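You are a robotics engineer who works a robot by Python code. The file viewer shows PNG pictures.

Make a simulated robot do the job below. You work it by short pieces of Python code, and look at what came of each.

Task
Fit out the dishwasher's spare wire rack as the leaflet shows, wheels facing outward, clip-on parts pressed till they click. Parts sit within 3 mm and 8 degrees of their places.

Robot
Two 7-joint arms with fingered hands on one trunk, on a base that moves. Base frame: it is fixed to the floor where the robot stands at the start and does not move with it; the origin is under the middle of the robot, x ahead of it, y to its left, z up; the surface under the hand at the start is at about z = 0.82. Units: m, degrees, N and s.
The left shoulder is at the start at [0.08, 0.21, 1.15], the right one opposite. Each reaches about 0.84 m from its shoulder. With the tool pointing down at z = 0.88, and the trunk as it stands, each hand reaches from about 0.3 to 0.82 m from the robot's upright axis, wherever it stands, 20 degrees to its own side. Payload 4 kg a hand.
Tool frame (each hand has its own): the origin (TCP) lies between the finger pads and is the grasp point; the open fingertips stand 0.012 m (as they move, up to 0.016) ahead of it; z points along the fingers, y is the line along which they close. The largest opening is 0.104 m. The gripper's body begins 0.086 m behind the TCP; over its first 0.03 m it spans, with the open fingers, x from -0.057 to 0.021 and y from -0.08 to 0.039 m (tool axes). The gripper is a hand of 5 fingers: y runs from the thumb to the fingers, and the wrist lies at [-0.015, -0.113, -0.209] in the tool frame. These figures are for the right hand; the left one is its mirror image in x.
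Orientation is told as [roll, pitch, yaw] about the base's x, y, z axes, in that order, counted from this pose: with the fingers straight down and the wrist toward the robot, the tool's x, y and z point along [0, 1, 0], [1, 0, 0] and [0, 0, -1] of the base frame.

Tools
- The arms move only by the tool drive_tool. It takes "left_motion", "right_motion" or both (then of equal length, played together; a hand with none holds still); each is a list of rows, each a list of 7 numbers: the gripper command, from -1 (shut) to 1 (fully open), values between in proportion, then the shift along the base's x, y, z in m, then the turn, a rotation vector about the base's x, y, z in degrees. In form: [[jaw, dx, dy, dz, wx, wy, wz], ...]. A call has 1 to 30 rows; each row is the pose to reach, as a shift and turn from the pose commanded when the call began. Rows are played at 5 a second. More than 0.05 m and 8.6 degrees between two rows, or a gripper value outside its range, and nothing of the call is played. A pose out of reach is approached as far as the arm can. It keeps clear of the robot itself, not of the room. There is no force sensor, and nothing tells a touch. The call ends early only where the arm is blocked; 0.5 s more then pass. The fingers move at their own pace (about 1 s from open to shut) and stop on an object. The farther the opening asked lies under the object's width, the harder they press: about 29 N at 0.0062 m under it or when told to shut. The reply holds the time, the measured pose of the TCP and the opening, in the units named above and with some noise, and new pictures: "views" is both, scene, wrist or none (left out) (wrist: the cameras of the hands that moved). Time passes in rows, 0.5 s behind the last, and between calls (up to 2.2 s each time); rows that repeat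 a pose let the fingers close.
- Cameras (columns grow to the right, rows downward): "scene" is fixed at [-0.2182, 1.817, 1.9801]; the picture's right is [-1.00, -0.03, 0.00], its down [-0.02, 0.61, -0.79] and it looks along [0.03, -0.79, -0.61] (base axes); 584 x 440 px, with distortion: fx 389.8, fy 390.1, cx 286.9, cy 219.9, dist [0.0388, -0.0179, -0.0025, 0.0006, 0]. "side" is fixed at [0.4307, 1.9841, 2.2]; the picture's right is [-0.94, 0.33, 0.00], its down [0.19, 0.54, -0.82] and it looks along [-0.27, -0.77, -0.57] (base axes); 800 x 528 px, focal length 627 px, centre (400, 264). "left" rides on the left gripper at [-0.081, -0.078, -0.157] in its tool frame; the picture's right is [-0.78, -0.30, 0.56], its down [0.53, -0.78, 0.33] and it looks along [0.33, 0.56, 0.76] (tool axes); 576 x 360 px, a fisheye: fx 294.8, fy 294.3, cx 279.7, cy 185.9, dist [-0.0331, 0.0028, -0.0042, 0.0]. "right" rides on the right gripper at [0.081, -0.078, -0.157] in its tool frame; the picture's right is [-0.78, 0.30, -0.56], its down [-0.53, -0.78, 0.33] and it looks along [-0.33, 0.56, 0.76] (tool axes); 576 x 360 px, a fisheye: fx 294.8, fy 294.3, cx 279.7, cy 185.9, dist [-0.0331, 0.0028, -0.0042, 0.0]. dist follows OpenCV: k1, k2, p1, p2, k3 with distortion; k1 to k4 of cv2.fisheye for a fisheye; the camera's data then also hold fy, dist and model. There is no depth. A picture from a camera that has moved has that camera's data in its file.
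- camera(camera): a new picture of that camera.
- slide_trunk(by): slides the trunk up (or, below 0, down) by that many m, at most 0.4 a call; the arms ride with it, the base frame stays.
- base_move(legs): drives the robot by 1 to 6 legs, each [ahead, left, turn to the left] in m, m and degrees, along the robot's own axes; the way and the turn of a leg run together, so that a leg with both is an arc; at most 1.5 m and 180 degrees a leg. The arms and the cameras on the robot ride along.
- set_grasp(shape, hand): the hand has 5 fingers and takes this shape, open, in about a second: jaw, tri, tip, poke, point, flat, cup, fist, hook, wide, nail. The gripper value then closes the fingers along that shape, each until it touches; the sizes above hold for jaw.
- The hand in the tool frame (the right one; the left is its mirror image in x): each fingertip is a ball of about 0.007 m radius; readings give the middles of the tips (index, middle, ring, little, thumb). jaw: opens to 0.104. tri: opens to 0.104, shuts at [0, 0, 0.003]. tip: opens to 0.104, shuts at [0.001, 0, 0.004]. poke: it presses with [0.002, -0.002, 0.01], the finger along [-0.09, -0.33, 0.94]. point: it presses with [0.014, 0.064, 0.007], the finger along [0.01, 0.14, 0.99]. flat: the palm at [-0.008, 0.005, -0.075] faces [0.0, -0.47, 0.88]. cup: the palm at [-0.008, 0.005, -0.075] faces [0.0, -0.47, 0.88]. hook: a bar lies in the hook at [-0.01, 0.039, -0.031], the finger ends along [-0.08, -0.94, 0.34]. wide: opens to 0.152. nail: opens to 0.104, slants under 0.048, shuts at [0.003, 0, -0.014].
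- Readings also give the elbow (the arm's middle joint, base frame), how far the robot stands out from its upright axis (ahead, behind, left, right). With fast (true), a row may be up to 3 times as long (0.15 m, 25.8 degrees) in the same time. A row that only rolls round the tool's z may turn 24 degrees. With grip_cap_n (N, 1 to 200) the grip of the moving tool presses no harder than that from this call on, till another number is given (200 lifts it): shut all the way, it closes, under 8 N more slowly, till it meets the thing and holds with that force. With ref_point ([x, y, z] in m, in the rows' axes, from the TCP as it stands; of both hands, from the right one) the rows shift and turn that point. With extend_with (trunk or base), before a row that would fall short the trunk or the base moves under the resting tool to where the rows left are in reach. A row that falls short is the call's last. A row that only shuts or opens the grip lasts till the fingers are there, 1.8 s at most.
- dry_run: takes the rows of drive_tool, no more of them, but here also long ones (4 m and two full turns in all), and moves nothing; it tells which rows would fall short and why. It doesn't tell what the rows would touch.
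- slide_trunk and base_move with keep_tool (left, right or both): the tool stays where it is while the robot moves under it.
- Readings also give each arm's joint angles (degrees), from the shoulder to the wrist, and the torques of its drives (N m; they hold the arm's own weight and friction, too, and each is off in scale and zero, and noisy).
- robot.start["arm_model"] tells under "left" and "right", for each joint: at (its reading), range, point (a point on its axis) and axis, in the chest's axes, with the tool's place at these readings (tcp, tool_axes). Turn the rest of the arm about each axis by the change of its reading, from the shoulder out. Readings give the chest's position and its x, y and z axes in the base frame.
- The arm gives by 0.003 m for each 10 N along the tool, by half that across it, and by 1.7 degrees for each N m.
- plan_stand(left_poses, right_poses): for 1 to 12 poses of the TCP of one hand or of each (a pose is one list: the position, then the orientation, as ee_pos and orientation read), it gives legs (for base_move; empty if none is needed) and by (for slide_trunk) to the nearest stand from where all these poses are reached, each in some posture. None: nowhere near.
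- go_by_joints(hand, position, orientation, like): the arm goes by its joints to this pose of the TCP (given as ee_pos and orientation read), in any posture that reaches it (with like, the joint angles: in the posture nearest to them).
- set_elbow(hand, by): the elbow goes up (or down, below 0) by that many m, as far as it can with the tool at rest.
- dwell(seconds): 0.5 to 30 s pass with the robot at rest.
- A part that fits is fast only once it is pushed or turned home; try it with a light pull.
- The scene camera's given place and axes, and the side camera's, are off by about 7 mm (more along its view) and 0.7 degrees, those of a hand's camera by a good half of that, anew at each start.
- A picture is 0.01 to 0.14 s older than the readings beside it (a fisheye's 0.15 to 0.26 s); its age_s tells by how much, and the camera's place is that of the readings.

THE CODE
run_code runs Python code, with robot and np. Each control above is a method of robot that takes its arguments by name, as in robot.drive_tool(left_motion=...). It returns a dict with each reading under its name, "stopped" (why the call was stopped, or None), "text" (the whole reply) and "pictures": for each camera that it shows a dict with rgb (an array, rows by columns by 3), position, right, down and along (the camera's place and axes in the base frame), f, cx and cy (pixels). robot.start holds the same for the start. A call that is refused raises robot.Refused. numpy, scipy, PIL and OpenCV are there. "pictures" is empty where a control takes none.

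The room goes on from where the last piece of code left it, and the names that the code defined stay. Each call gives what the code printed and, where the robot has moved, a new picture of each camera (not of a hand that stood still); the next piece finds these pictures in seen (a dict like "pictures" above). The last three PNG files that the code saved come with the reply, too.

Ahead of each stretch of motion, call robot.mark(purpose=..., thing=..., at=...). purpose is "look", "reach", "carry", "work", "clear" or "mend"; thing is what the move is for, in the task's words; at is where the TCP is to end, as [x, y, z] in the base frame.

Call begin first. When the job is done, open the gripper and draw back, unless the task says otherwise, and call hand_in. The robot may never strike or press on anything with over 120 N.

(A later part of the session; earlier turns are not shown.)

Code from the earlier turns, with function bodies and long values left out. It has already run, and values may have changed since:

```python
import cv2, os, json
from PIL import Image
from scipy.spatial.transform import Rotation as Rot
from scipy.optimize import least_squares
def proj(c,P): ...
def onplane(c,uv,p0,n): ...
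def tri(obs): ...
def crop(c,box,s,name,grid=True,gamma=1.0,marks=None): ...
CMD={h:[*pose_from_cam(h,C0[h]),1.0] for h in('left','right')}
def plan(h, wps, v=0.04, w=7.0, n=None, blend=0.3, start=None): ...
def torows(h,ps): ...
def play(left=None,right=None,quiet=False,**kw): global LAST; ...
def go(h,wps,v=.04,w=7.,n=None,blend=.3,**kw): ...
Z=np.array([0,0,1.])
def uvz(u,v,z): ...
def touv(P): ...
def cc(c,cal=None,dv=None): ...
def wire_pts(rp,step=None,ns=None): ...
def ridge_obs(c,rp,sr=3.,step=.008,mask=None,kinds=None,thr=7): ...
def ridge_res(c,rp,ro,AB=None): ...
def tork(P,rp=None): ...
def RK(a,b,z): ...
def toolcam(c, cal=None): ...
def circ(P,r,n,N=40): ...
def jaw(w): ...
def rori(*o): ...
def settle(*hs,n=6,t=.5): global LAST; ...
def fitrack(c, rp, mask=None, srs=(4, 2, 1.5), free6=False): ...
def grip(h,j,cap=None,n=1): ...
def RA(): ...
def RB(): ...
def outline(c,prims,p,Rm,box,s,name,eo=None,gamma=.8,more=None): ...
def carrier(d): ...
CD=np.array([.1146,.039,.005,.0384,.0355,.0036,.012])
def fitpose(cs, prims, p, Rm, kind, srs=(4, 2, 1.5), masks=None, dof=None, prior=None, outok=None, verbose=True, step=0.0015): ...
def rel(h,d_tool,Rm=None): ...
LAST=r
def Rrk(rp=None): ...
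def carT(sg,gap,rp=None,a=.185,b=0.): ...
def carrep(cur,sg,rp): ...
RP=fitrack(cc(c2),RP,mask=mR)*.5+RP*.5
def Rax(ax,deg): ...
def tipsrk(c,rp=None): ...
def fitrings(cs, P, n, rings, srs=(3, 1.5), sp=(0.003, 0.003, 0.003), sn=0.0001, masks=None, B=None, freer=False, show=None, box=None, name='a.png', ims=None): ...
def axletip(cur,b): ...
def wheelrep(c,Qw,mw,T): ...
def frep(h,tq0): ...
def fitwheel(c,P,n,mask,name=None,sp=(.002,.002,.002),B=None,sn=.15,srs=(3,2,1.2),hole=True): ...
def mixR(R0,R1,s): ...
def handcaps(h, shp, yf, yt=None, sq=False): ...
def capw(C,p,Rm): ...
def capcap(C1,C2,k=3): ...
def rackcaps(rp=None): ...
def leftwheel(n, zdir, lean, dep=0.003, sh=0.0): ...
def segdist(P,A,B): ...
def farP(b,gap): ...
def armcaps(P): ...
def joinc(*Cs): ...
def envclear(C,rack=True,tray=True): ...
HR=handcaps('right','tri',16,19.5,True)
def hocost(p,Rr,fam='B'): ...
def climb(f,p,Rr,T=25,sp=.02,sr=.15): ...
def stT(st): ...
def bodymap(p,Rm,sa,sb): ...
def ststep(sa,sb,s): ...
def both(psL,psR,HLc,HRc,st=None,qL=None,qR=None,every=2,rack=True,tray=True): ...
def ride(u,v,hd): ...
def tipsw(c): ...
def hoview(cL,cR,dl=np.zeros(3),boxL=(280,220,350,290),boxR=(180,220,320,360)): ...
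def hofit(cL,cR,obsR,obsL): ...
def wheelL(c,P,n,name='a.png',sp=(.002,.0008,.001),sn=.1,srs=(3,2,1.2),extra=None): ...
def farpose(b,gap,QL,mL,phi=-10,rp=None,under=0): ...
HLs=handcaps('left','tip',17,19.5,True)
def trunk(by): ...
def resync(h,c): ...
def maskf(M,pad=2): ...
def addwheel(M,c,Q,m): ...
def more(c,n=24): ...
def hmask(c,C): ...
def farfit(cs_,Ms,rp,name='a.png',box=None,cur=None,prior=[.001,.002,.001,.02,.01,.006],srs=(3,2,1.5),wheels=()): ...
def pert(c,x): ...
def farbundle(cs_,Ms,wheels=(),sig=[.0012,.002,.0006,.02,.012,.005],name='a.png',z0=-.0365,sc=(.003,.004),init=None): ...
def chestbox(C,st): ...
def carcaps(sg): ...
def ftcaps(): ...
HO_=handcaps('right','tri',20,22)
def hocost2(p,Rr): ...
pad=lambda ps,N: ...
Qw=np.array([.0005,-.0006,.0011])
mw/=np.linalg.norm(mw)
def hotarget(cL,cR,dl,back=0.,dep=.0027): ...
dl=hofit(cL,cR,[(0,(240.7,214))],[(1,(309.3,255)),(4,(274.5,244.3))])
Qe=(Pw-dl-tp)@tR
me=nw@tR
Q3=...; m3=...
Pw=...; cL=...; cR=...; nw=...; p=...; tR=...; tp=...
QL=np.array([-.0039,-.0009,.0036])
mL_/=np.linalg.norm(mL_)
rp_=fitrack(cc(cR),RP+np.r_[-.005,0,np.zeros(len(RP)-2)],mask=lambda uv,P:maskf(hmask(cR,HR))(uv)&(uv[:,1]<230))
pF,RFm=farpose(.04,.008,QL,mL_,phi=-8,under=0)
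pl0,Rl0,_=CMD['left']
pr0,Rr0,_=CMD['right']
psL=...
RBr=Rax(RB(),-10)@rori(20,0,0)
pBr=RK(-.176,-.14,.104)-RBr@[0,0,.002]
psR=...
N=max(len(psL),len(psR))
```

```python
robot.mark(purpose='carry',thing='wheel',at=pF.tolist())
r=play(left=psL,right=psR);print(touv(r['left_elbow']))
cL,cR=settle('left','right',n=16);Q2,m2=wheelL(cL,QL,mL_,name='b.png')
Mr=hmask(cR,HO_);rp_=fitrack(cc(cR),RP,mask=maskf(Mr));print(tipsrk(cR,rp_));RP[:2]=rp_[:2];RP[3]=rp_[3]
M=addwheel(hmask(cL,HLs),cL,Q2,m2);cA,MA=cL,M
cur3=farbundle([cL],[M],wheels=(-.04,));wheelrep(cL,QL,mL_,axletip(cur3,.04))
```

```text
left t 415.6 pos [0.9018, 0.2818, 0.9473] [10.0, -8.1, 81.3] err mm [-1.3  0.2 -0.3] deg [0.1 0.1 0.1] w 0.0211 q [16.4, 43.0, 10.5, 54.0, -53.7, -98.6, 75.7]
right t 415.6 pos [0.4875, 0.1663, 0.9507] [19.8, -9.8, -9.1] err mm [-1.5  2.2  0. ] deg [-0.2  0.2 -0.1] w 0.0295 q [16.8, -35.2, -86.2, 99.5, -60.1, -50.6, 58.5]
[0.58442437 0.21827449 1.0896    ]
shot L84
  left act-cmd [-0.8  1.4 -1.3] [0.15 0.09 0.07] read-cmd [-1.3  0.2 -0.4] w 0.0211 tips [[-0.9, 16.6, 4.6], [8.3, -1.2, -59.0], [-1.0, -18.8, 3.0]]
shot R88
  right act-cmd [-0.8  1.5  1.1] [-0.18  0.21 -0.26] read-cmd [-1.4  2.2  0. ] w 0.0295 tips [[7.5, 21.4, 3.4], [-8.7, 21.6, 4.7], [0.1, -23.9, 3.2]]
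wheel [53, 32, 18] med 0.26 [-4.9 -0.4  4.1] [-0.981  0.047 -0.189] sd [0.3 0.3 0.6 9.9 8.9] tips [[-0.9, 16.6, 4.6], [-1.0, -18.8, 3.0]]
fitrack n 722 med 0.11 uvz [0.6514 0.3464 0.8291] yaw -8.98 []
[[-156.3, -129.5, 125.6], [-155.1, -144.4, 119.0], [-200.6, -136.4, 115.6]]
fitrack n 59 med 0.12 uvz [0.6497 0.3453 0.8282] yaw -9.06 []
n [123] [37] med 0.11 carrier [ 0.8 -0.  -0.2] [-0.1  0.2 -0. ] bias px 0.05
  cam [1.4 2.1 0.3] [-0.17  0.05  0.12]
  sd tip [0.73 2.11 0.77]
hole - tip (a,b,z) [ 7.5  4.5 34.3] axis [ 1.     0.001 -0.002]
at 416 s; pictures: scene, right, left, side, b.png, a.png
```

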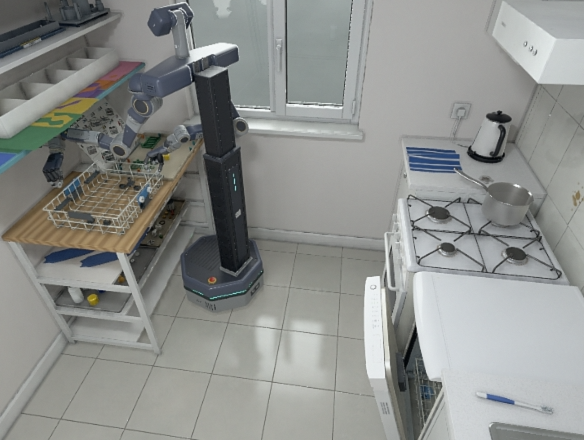

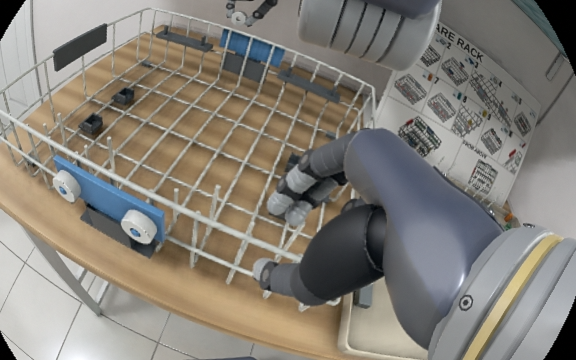

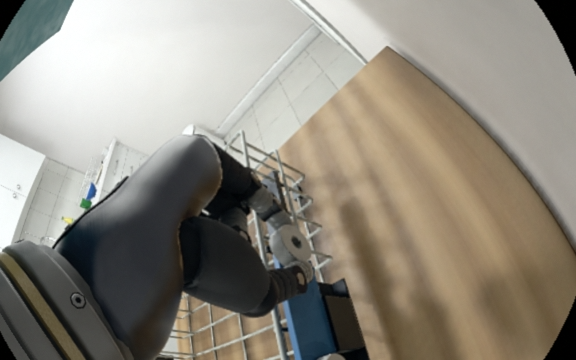

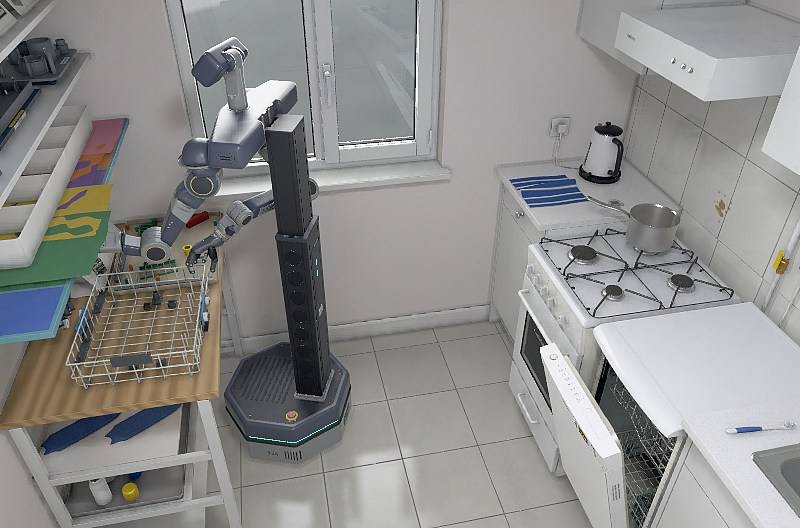

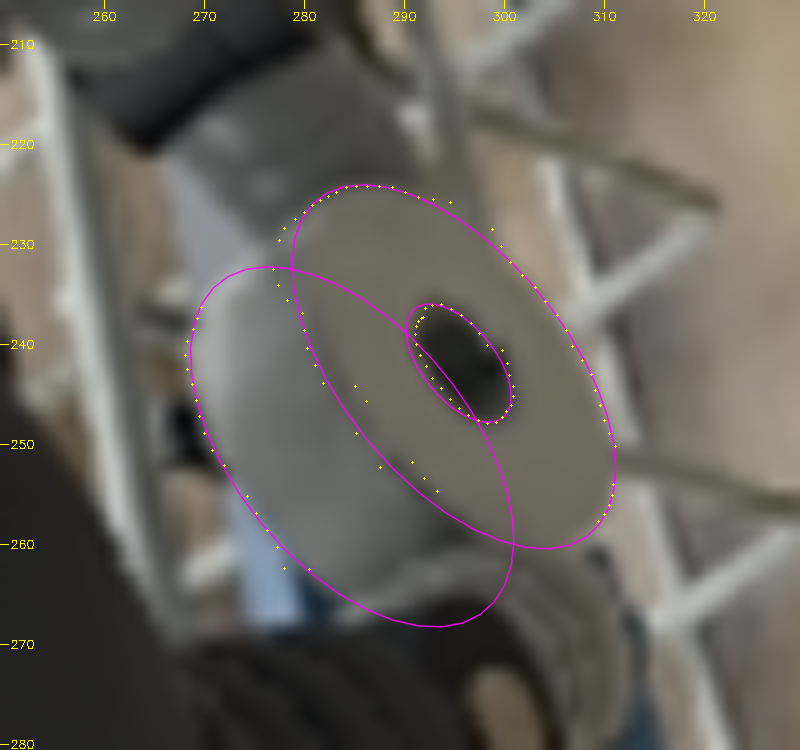

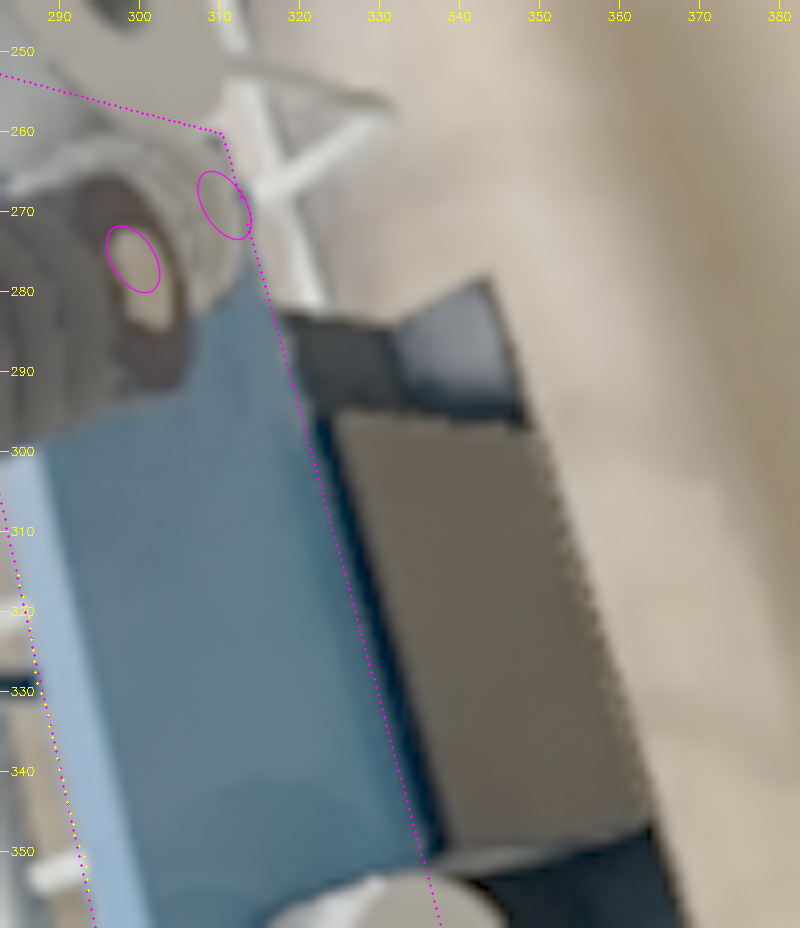

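```python
p=CMD['right'][0]-Z*.0148+RA()*.0022
robot.mark(purpose='reach',thing='rack',at=p.tolist())
go('right',[(p,None,jaw(.022))],v=.01,quiet=True);grip('right',-1,12);tqR=np.array(LAST['right_joint torques']);print(np.array(LAST['right_fingertips'])[[0,1,4]]*1e3)
cL,cR=settle('left','right',n=16);Q2,m2=wheelL(cL,QL,mL_,name='b.png')
Mr=hmask(cR,handcaps('right','tri',8));rp_=fitrack(cc(cR),RP,mask=maskf(Mr),free6=True);rp_=fitrack(cc(cR),RP,mask=maskf(Mr));RP[:2]=rp_[:2];RP[3]=rp_[3]
p0,R0_=carT(1,-.0365,rp_);tp,tR=cL['pose']
outline(cc(cR),carrier(CD),p0,R0_,(200,0,300,90),12,'a.png',gamma=.7,more=[circ(tp+tR@(Q2-m2*.01),r_,tR@m2) for r_ in(.014,.0045)]);
```

```text
right t 418.4 pos [0.4898, 0.1645, 0.9361] [19.8, -9.8, -9.1] err mm [-1.4  0.7  0.2] deg [-0.2  0.2 -0.1] w 0.0034 q [16.4, -34.0, -84.8, 97.4, -59.8, -48.7, 60.3]
[[ 7.7  6.2  2.9]
 [-9.2  5.5  2.7]
 [-0.1 -9.2  1.6]]
shot L85
  left act-cmd [-1.   1.5 -1. ] [0.15 0.07 0.08] read-cmd [-1.4  0.3 -0.2] w 0.0212 tips [[-0.9, 16.6, 4.6], [8.3, -1.2, -59.0], [-0.1, -19.6, 3.0]]
shot R89
  right act-cmd [-0.2  0.8  0.7] [-0.05  0.1  -0.2 ] read-cmd [-1.3  0.4  0.4] w 0.002 tips [[7.6, 5.4, 2.5], [-8.2, 5.3, 2.7], [-0.1, -9.2, 1.6]]
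wheel [55, 32, 19] med 0.23 [-5.  -1.4  2.8] [-0.985  0.01  -0.174] sd [ 0.4  0.4  0.8 10.6  9.4] tips [[-0.9, 16.6, 4.6], [-0.1, -19.6, 3.0]]
fitrack n 705 med 0.11 uvz [0.6528 0.3465 0.8297] yaw -8.99 [-0.06 -0.13]
fitrack n 701 med 0.14 uvz [0.6524 0.3464 0.83  ] yaw -8.97 []
at 419 s; pictures: scene, right, side, b.png, a.png
```

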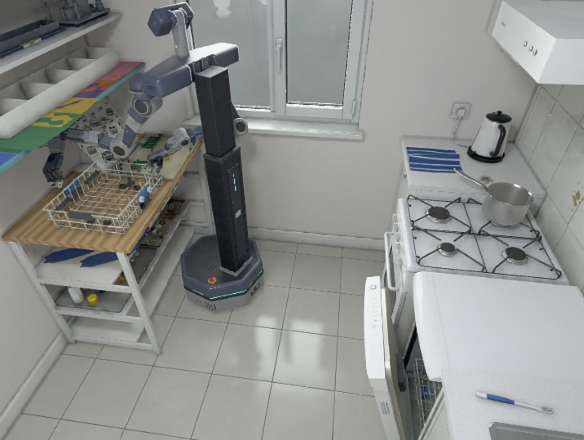

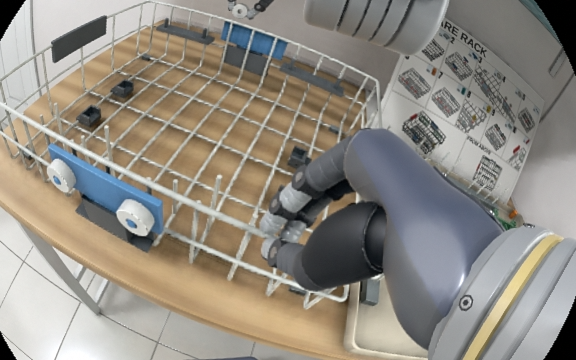

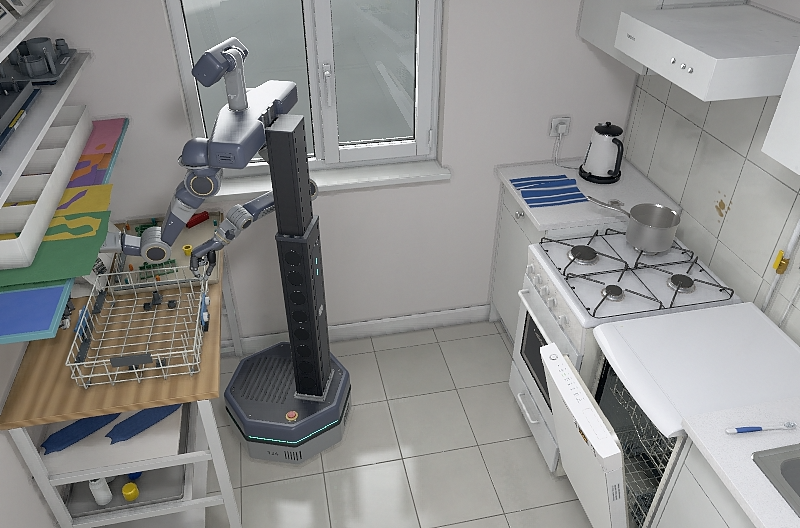

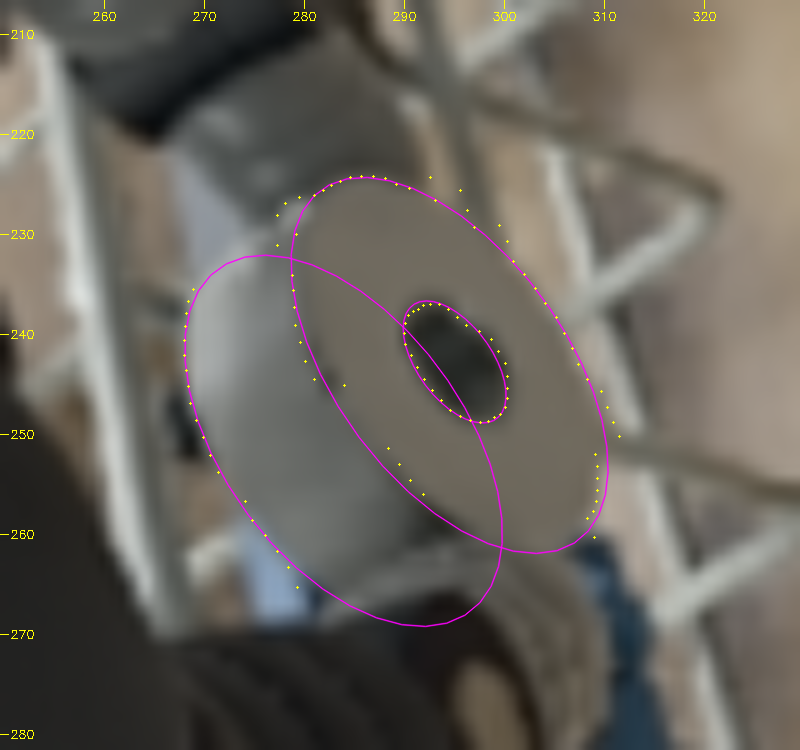

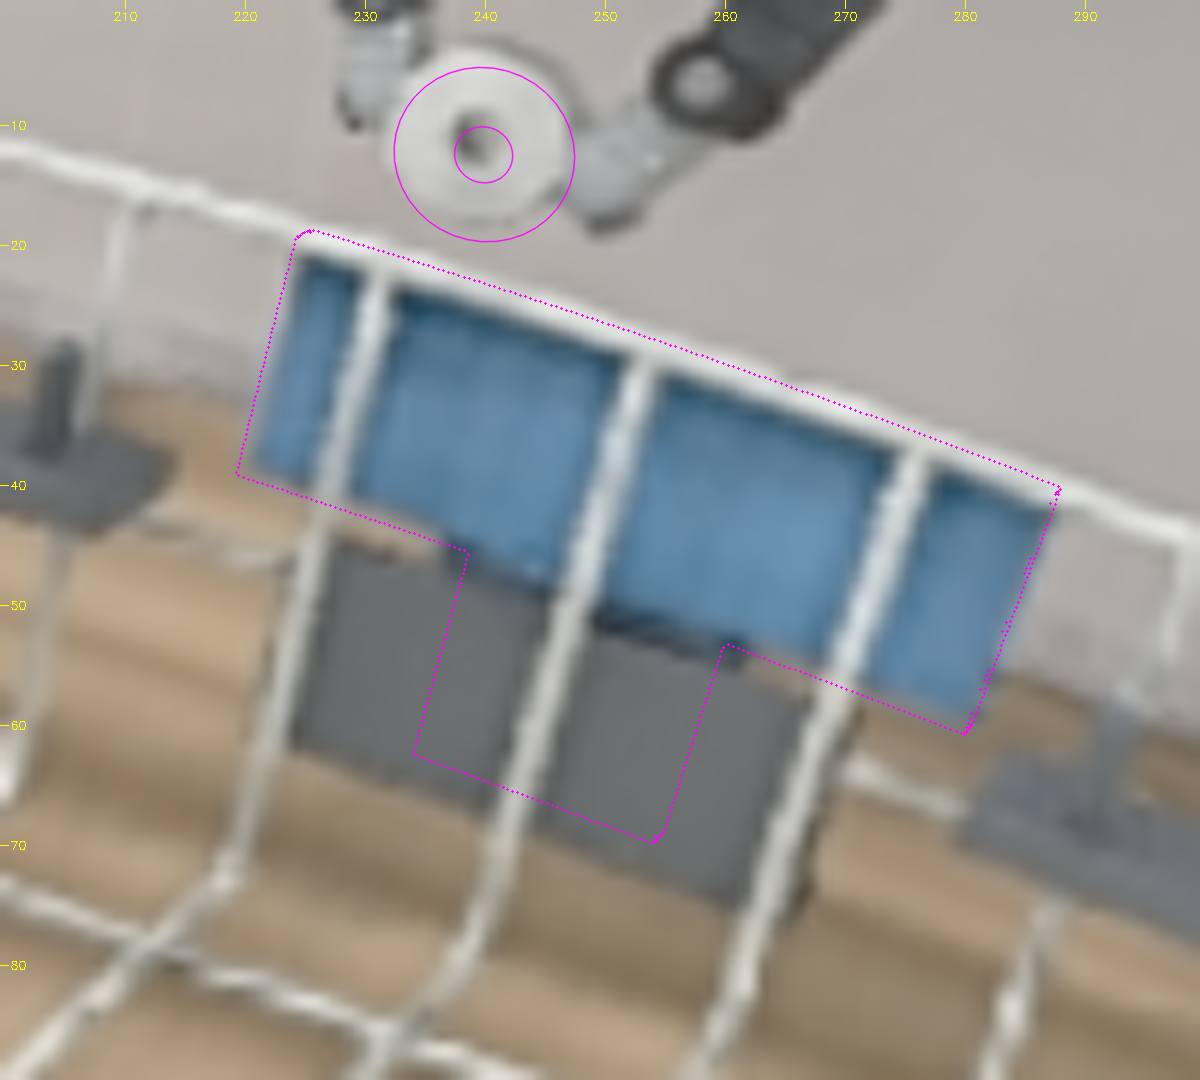

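```python
def regcam(c,M,sc=(.003,.004),srs=(3,2,1.5),step=.005,thr=5,extra=None):
    # camera c moved so that the rack model RP fits its picture
    c0=dict(cc(c),piv=c['pose'][0]);r2=fitrack(c0,RP,mask=maskf(M));x=np.r_[RP[:3]-r2[:3],0,0,0];mk=maskf(M,1)
    for sr in srs:
        ro=ridge_obs(pert(c0,x),RP,sr,step,mask=(lambda uv,P:mk(uv)&extra(uv,P)) if extra else mk,thr=thr)
        def g(x): e=ridge_res(pert(c0,x),RP,ro)/.5;return np.r_[np.sign(e)*np.sqrt(np.log1p(e*e)),x/np.r_[[sc[0]]*3+[sc[1]]*3]]
        r=least_squares(g,x,x_scale=.001);x=r.x
    o=pert(c0,x);Rq=Rot.from_rotvec(x[3:]).as_matrix();o['pose']=(c['pose'][0]+x[:3],Rq@c['pose'][1]);o['x']=x
    print('reg',c['name'],len(ro),'shift(a,b,z)',(x[:3]@Rrk()*1e3).round(1),np.degrees(x[3:]@Rrk()).round(2));return o
def paint(M,c,pts): M=M.copy();cv2.fillConvexPoly(M,cv2.convexHull(np.round(proj(c,pts)).astype(np.int32)),1);return M
def rkbox(a,b,z): return np.array([RK(x,y,w) for x in a for y in b for w in z])
def farmask(c,M): 
    for bx in(rkbox((.18,.197),(-.047,.047),(.02,.0605)),rkbox((.182,.2),(-.058,.058),(.06,.1))): M=paint(M,cc(c),bx)
    return M
gL=regcam(cL,farmask(cL,addwheel(hmask(cL,HLs),cL,Q2,m2)));gR=regcam(cR,Mr,extra=lambda uv,P:tork(P)[:,0]>-.05)
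QLn=np.array([-.0047,-.0010,.0036]);mLn=np.array([-.984,.02,-.178]);mLn/=np.linalg.norm(mLn)
hole=gL['pose'][0]+gL['pose'][1]@(QLn-.01*mLn);print('hole by left cam',tork(hole)*1e3,proj(gR,hole))
Qr,_=fitrings([gR],hole,-RA(),[(0,.0139,1),(0,.0045,-1)],sp=(.0001,.003,.003),B=Rrk(),show=0,name='b.png',box=(225,0,260,25),srs=(2.5,1.5));print('hole by right cam',tork(Qr)*1e3)
P3,e=tri([(gR,proj(gR,Qr)),(gL,proj(gL,hole))]);print('tri',tork(P3)*1e3,e)
A_,B_,_=wire_pts(RP);Mw=np.zeros((360,576),np.uint8)
for a_,b_ in zip(A_,B_): cv2.polylines(Mw,[np.round(proj(gR,a_+(b_-a_)*np.linspace(0,1,20)[:,None])).astype(np.int32)],False,1,3)
Mw=paint(Mw,gR,rkbox((.18,.19),(-.04,.04),(.02,.0605)))
p0,R0_=carT(1,-.0365);bar=[carrier(CD)[0]];B=np.zeros((6,6));B[:3,:3]=Rrk();B[3:,3:]=Rrk();m=R0_@[0,.04,0];pr_=[(x[0],x[1]-[0,.04,0],x[2]-[0,.04,0]) for x in bar]
p,Rm,E=fitpose([gR],pr_,p0+m,R0_,'blue',srs=(2,1.5),masks=[maskf(Mw,0)],dof=B,prior=[.0005,.002,.001,.02,.005,.005],step=.001);cur=(p-Rm@[0,.04,0],Rm);carrep(cur,1,RP);print(tork(axletip(cur,.04))*1e3)
outline(gR,pr_,p,Rm,(210,10,300,70),12,'a.png',E[0]);
```

```text
fitrack n 50 med 0.13 uvz [0.6503 0.3449 0.8287] yaw -9.15 []
reg L85 92 shift(a,b,z) [ 1.9  2.3 -0.1] [-0.09  0.05  0.16]
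fitrack n 701 med 0.14 uvz [0.6524 0.3464 0.83  ] yaw -8.97 []
reg R89 824 shift(a,b,z) [-0.1 -0.2 -0.4] [0.05 0.18 0.  ]
hole by left cam [208.01711429  44.50839774 113.15927306] [238.70749567  11.49218756]
rings n [48, 48] med 0.25 d [ 0.  -0.5  1.4] tilt [0. 0.] r [np.float64(13.9), np.float64(4.5)]
hole by right cam [208.02573392  43.98942011 114.51142477]
tri [208.74728338  44.05728625 114.17090479] [[0.1, 0.1], [-0.2, -0.2]]
fit n [113] med 0.08 d mm [ 3.8 -0.7 -0.7] deg [-0.1  0.   0.1] sd [0.9  0.24 0.43 3.91 4.99 5.53]
tongue tip (a,b,z) [188.8  -0.2  23.8] top [188.8  -0.1  98.8] rot about a,b,z [-0.1  0.   0.1]
[203.27050596  39.92429796  78.84884284]
at 419 s; pictures: b.png, a.png
```

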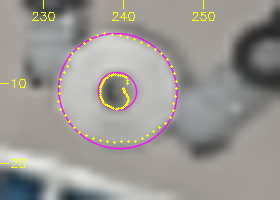

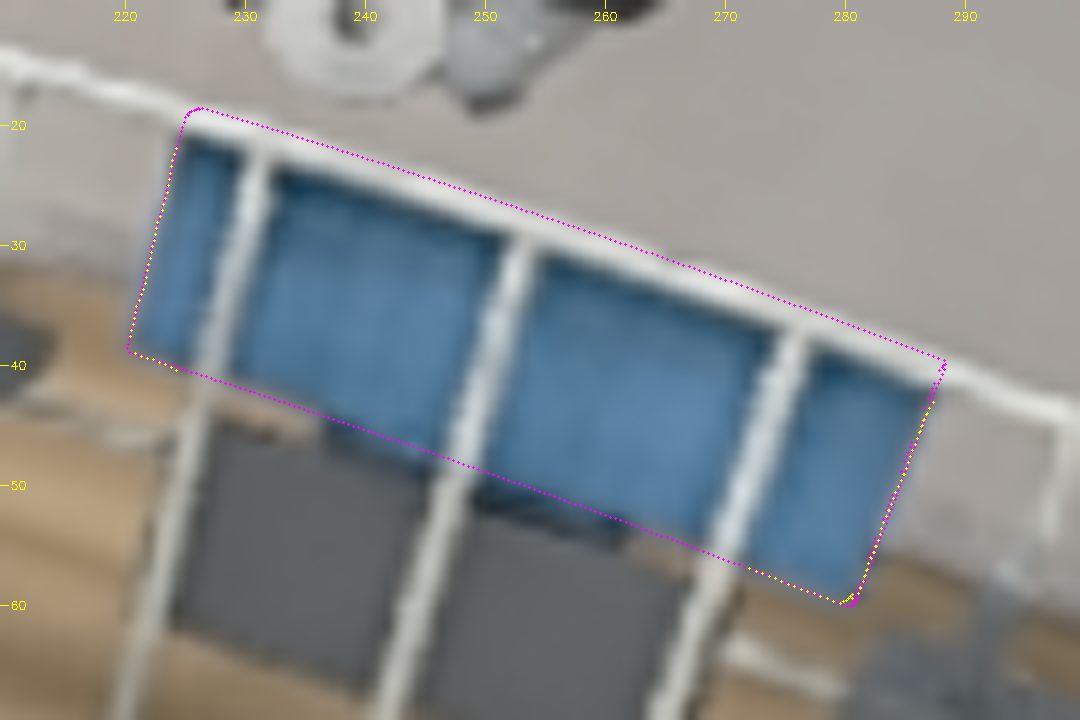

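```python
T=RK(.2003,.0395,.0795);hb=P3-hole
p=CMD['left'][0]+(T+RA()*.005-P3)
robot.mark(purpose='carry',thing='wheel',at=p.tolist())
go('left',[(p+RA()*.002+Z*.008,None,None),(p,None,None,.004)],v=.012)
gL0,cR0=gL,cR
cL,cR=settle('left','right',n=16);tq0=cL['tq'];Q2,m2=wheelL(cL,QLn,mLn,name='b.png')
def onray(c,Q,zt):
    o=toolcam(c)['position'];return o+(Q-o)*(zt-o[2])/(Q[2]-o[2])
Q2=onray(cL,Q2,.0036);print(Q2*1e3)
gL=regcam(cL,farmask(cL,addwheel(hmask(cL,HLs),cL,Q2,m2)))
hole=gL['pose'][0]+gL['pose'][1]@(Q2-.01*m2)+hb;print('hole - tip',((hole-T)@Rrk()*1e3).round(1),'axis',(gL['pose'][1]@m2)@Rrk())
p0,R0_=carT(1,-.0365);outline(gL,carrier(CD),p0+RA()*.0008-RB()*.0005,R0_,(240,200,360,360),7,'a.png',gamma=.45,more=[circ(T-RA()*o,.0036,RA()) for o in(0,.012)])
a=crop(cR0,(215,0,290,40),10,'x.png');b=crop(cR,(215,0,290,40),10,'x.png');Image.fromarray(np.vstack([a,b])).save('c.png')
```

```text
left t 420.7 pos [0.8989, 0.2778, 0.9134] [10.0, -8.1, 81.3] err mm [-0.1  0.2  0.5] deg [0.1 0.1 0.1] w 0.0215 q [15.8, 41.4, 10.8, 49.9, -53.0, -95.3, 80.4]
shot L86
  left act-cmd [ 0.6 -0.2  0.1] [0.12 0.15 0.14] read-cmd [-0.1  0.2  0.6] w 0.0215 tips [[-0.9, 16.6, 4.6], [8.3, -1.2, -59.0], [-0.4, -19.2, 1.9]]
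shot R90
  right act-cmd [-0.1  0.8  0.7] [-0.06  0.1  -0.21] read-cmd [-1.1  0.4  0.4] w 0.0025 tips [[7.6, 5.4, 2.5], [-7.9, 4.8, 3.5], [-0.1, -9.2, 1.6]]
wheel [50, 32, 20] med 0.30 [-4.9 -1.1  2.9] [-0.984 -0.015 -0.177] sd [ 0.4  0.4  0.7 12.   8.2] tips [[-0.9, 16.6, 4.6], [-0.4, -19.2, 1.9]]
[-4.56286235 -0.7870158   3.6       ]
fitrack n 45 med 0.11 uvz [0.6509 0.3445 0.8295] yaw -9.05 []
reg L86 80 shift(a,b,z) [ 0.9  2.2 -1.1] [-0.    0.01  0.03]
hole - tip [ 5.7 -0.9  0.3] axis [ 0.999963   -0.00857299  0.00071204]
at 421 s; pictures: scene, left, side, a.png, x.png, c.png
```

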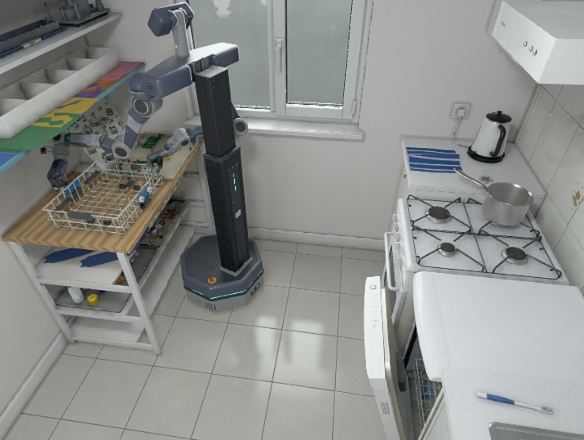

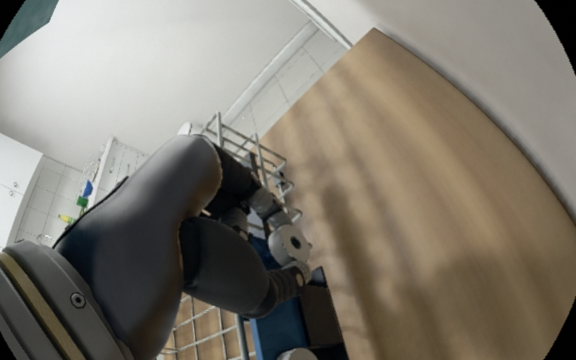

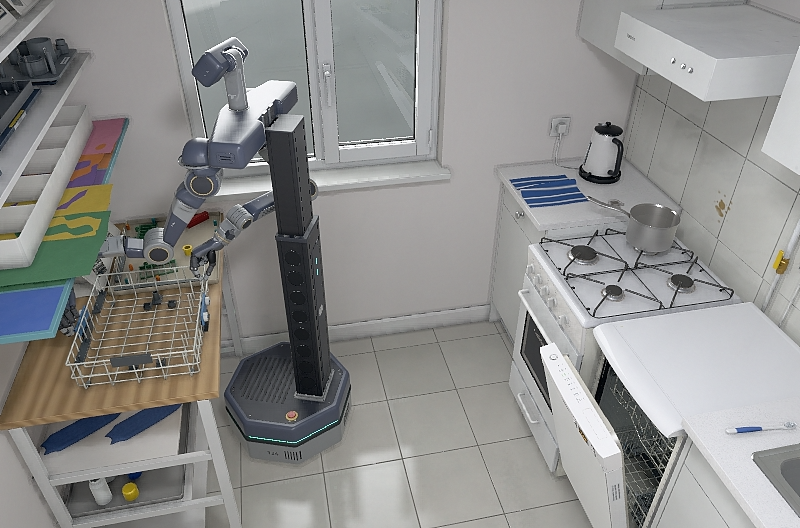

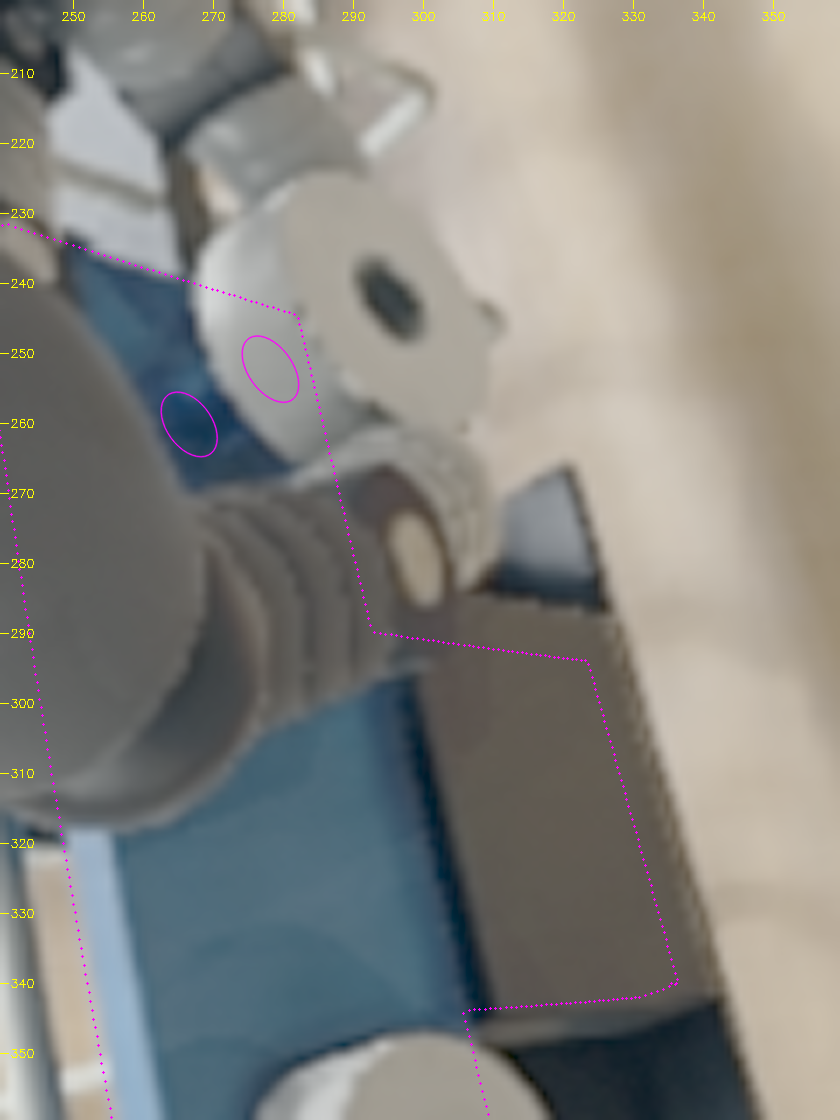

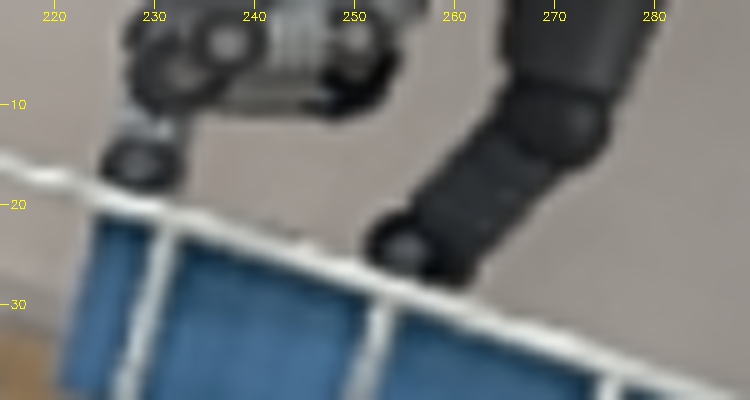

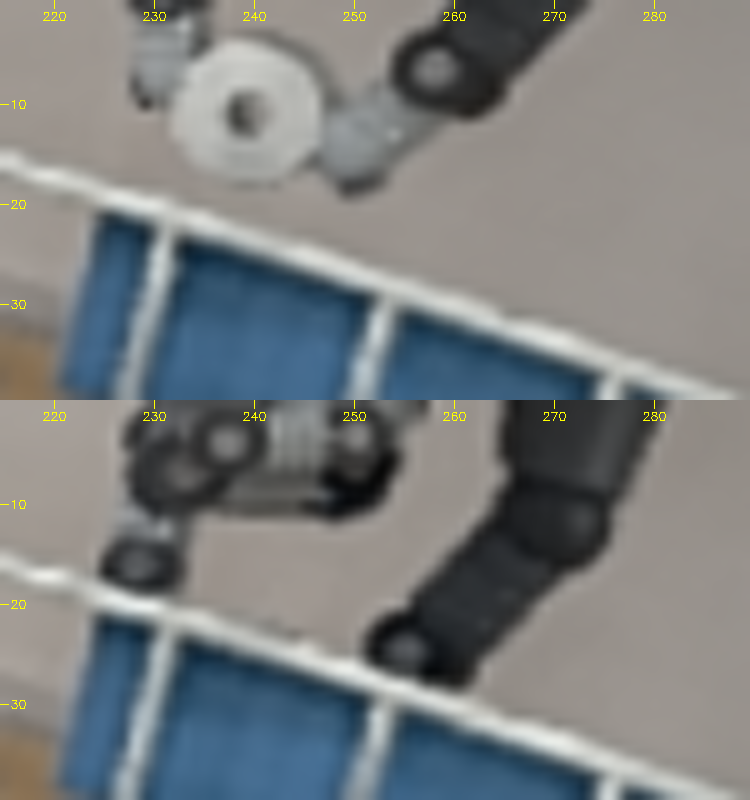

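```python
r0=gL0['pose'][0]+gL0['pose'][1]@[.009,-.029,-.017]
A0=onplane(gR,np.array([258.1,6.6]),r0,RA());A1=onplane(gR,np.array([255.,24.7]),r0-RA()*.0027,RA());print('by rivet: hole - tip',((P3+A1-A0-T)@Rrk()*1e3).round(1))
e=.5*((P3+A1-A0-T)+(hole-T))@Rrk()
p0=CMD['left'][0];p1=p0+Rrk()@np.array([-.0025,-e[1],-e[2]]);p2=p1-RA()*.0075
robot.mark(purpose='carry',thing='wheel',at=p2.tolist())
go('left',[(p1,None,None,.0015),(p2,None,None)],v=.003,blend=.1);F=frep('left',tq0)
if abs(F[0])<2:
    go('left',[(p2-RA()*.007,None,None)],v=.003);frep('left',tq0)
cL=settle('left',n=12);crop(cL,(240,200,340,310),8,'a.png',gamma=.45);
```

```text
by rivet: hole - tip [ 5.7 -0.7  0.8]
left t 422.7 pos [0.8902, 0.2815, 0.9125] [10.0, -8.1, 81.3] err mm [0.9 1.5 0.1] deg [0.1 0.1 0.1] w 0.0217 q [15.7, 39.1, 10.9, 53.4, -52.9, -95.8, 79.3]
  F(a,b,z) [ 0.6 -0.   1.1] err [0.7 1.6 0.1] w 0.0217
left t 423.6 pos [0.8831, 0.2822, 0.9131] [9.9, -8.1, 81.3] err mm [0.7 1.1 0.7] deg [0.1 0.  0. ] w 0.0218 q [15.5, 37.7, 10.9, 55.7, -52.7, -96.3, 78.6]
  F(a,b,z) [ 0.8 -0.8  1.5] err [0.6 1.2 0.7] w 0.0218
shot L87
  left act-cmd [ 0.4  1.  -0.1] [0.09 0.11 0.14] read-cmd [0.5 1.2 0.5] w 0.0223 tips [[-0.9, 16.6, 4.6], [8.3, -1.2, -59.0], [-0.9, -18.8, 2.2]]
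at 424 s; pictures: scene, left, side, a.png
```

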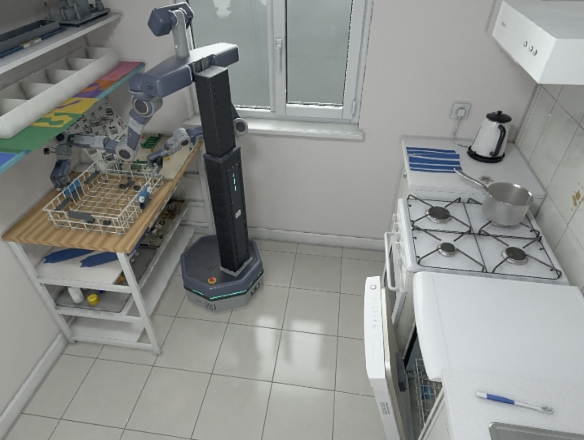

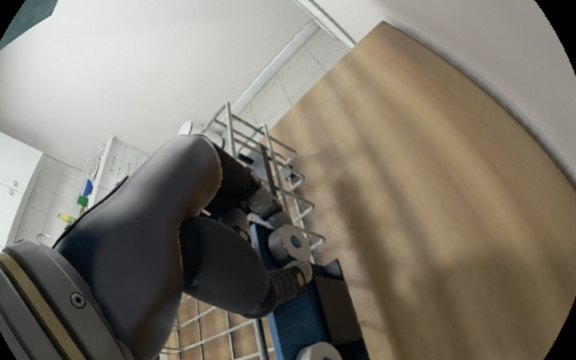

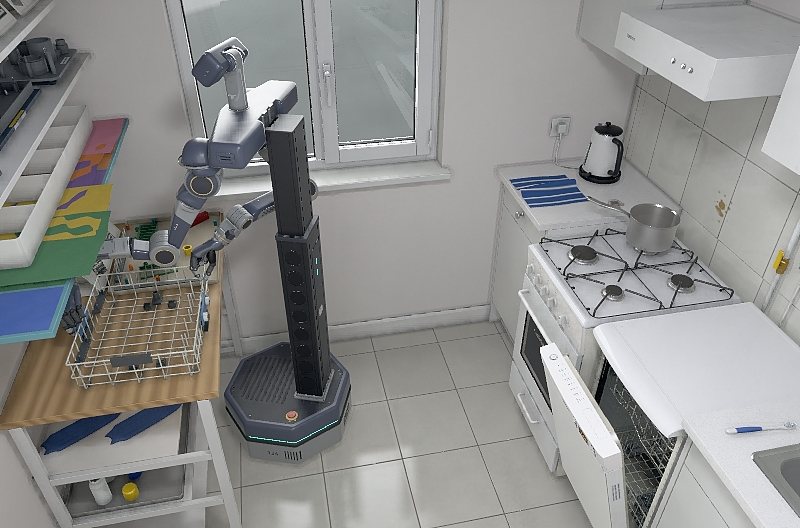

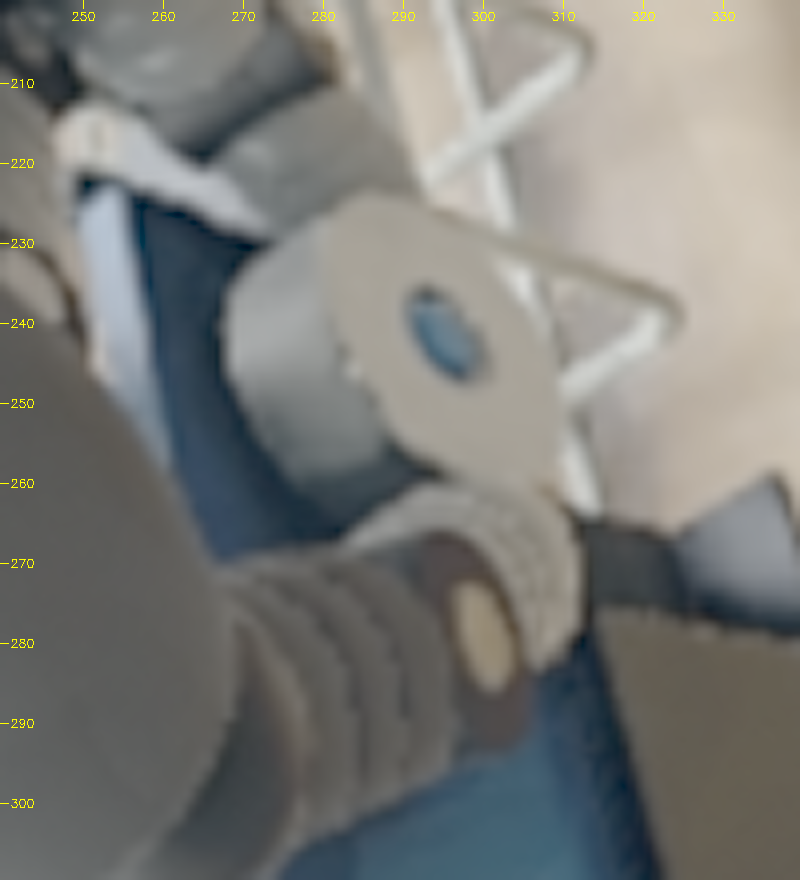

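```python
p0,Rm,_=CMD['left'];pFace=p0+RA()*.0145-Z*.0005
robot.mark(purpose='work',thing='wheel',at=(pFace-RA()*.012).tolist())
grip('left',jaw(.034),200)
play(left=plan('left',[(pFace,None,None)],v=.007)+[[pFace,Rm,jaw(.005)]],quiet=True);tq0=np.array(LAST['left_joint torques'])
go('left',[(pFace-RA()*.019-Z*.001,None,None)],v=.005);F=frep('left',tq0);frep('right',tqR)
cL=settle('left',n=8);crop(cL,(240,200,340,310),8,'a.png',gamma=.45);
```

```text
left t 425.5 pos [0.8829, 0.2825, 0.9127] [10.0, -8.1, 81.3] err mm [0.5 1.4 0.3] deg [0.1 0.1 0.1] w 0.0332 q [15.6, 37.7, 10.9, 55.6, -52.8, -96.3, 78.6]
left t 429.7 pos [0.8864, 0.2815, 0.9147] [8.9, -8.2, 80.8] err mm [ 8.5 -0.3  3.8] deg [-0.  -1.  -0.6] w 0.009 q [15.3, 37.0, 10.8, 57.1, -52.6, -95.8, 78.6]
  F(a,b,z) [16.3  3.4 -1.3] err [8.4 1.  3.8] w 0.009
  F(a,b,z) [-8.7 -4.   0.5] err [-2.4  1.4 -1.3] w 0.0027
shot L88
  left act-cmd [ 7.1 -2.1  2.2] [ 0.18 -0.62 -0.45] read-cmd [ 6.5 -1.9  1.5] w 0.0057 tips [[-2.8, 2.9, 2.1], [7.7, -4.7, -50.6], [-3.1, -7.6, 1.9]]
at 430 s; pictures: scene, left, side, a.png
```

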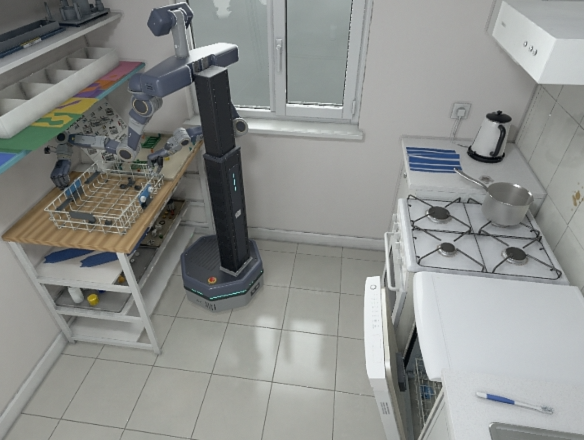

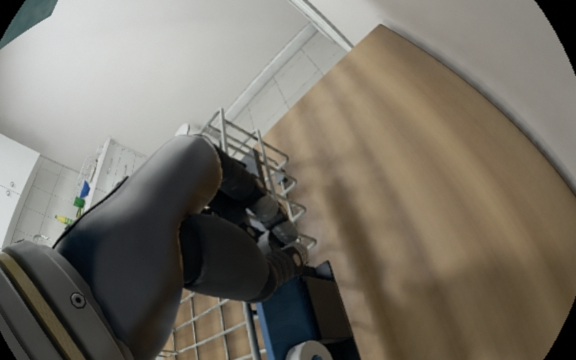

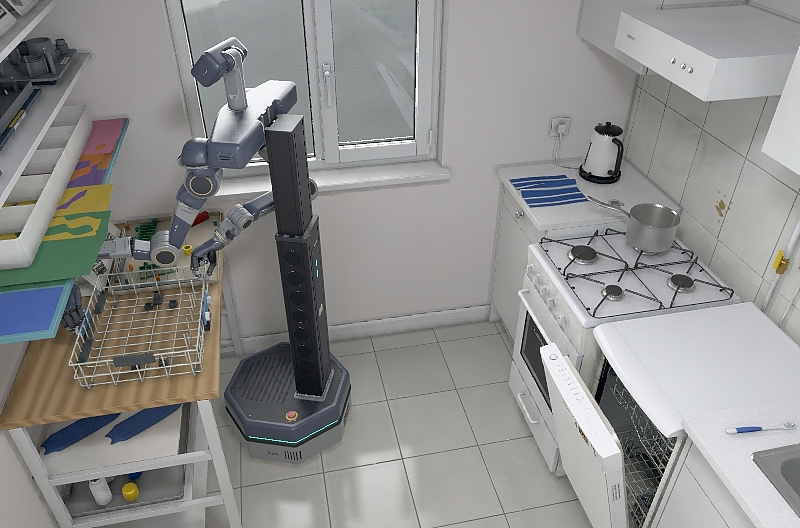

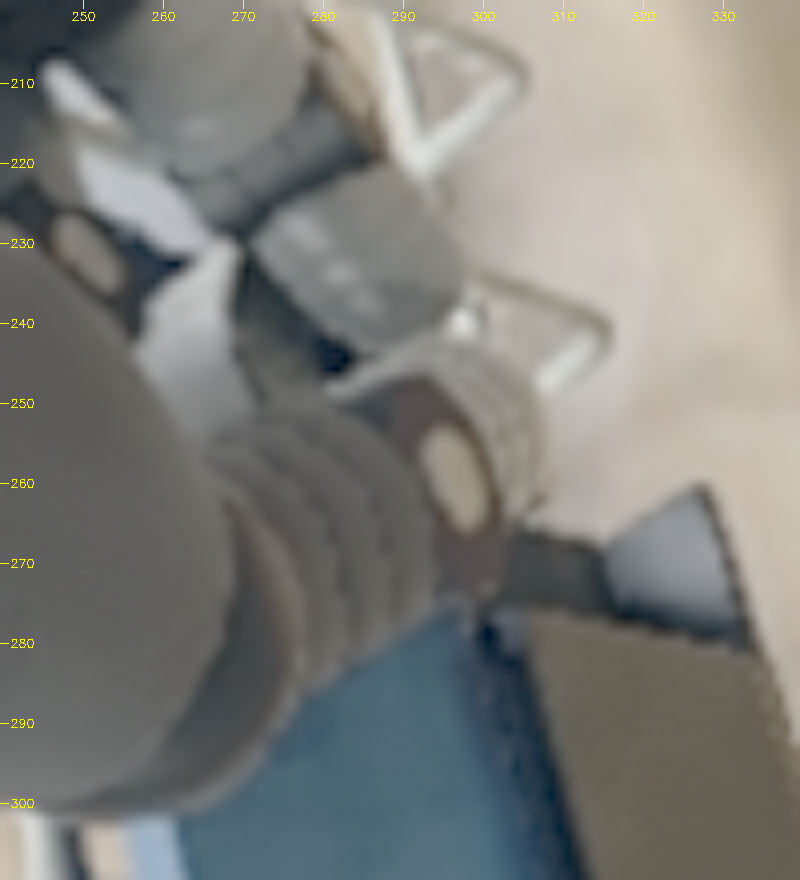

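```python
p1=pFace-RA()*.007
play(left=plan('left',[(p1,None,None)],v=.008)+[[p1,Rm,jaw(.034)]],quiet=True)
cL,cR=settle('left','right',n=12);Q2,m2=wheelL(cL,(.0085,0,.005),m2,name='b.png',sp=(.003,.002,.002),srs=(6,4,2.5,1.5))
print('depth',((Q2-cL['tips'][[0,4]])@m2*1e3).round(1));rp_=fitrack(cc(cR),RP,mask=maskf(Mr),srs=(6,4,2,1.5))
crop(cL,(240,200,340,360),7,'a.png',gamma=.45);
```

```text
shot L89
  left act-cmd [-0.1  1.4  0.7] [0.16 0.03 0.1 ] read-cmd [1.7 0.4 1.8] w 0.0346 tips [[0.4, 24.0, 3.6], [8.6, -3.9, -47.1], [-0.2, -25.0, 3.0]]
shot R91
  right act-cmd [-3.4  1.3 -0.4] [-0.15  0.2  -0.01] read-cmd [-3.2  0.5 -0.4] w 0.0028 tips [[7.9, 4.7, 3.1], [-8.6, 5.6, 3.4], [0.4, -10.8, 3.4]]
wheel [67, 32, 21] med 0.27 [7.7 1.3 4.9] [-0.988 -0.008 -0.157] sd [0.4 0.3 0.7 8.2 8.1] tips [[0.4, 24.0, 3.6], [-0.2, -25.0, 3.0]]
depth [-7.2 -8.3]
fitrack n 693 med 0.13 uvz [0.6463 0.3472 0.8287] yaw -8.31 []
at 433 s; pictures: scene, left, side, b.png, a.png
```

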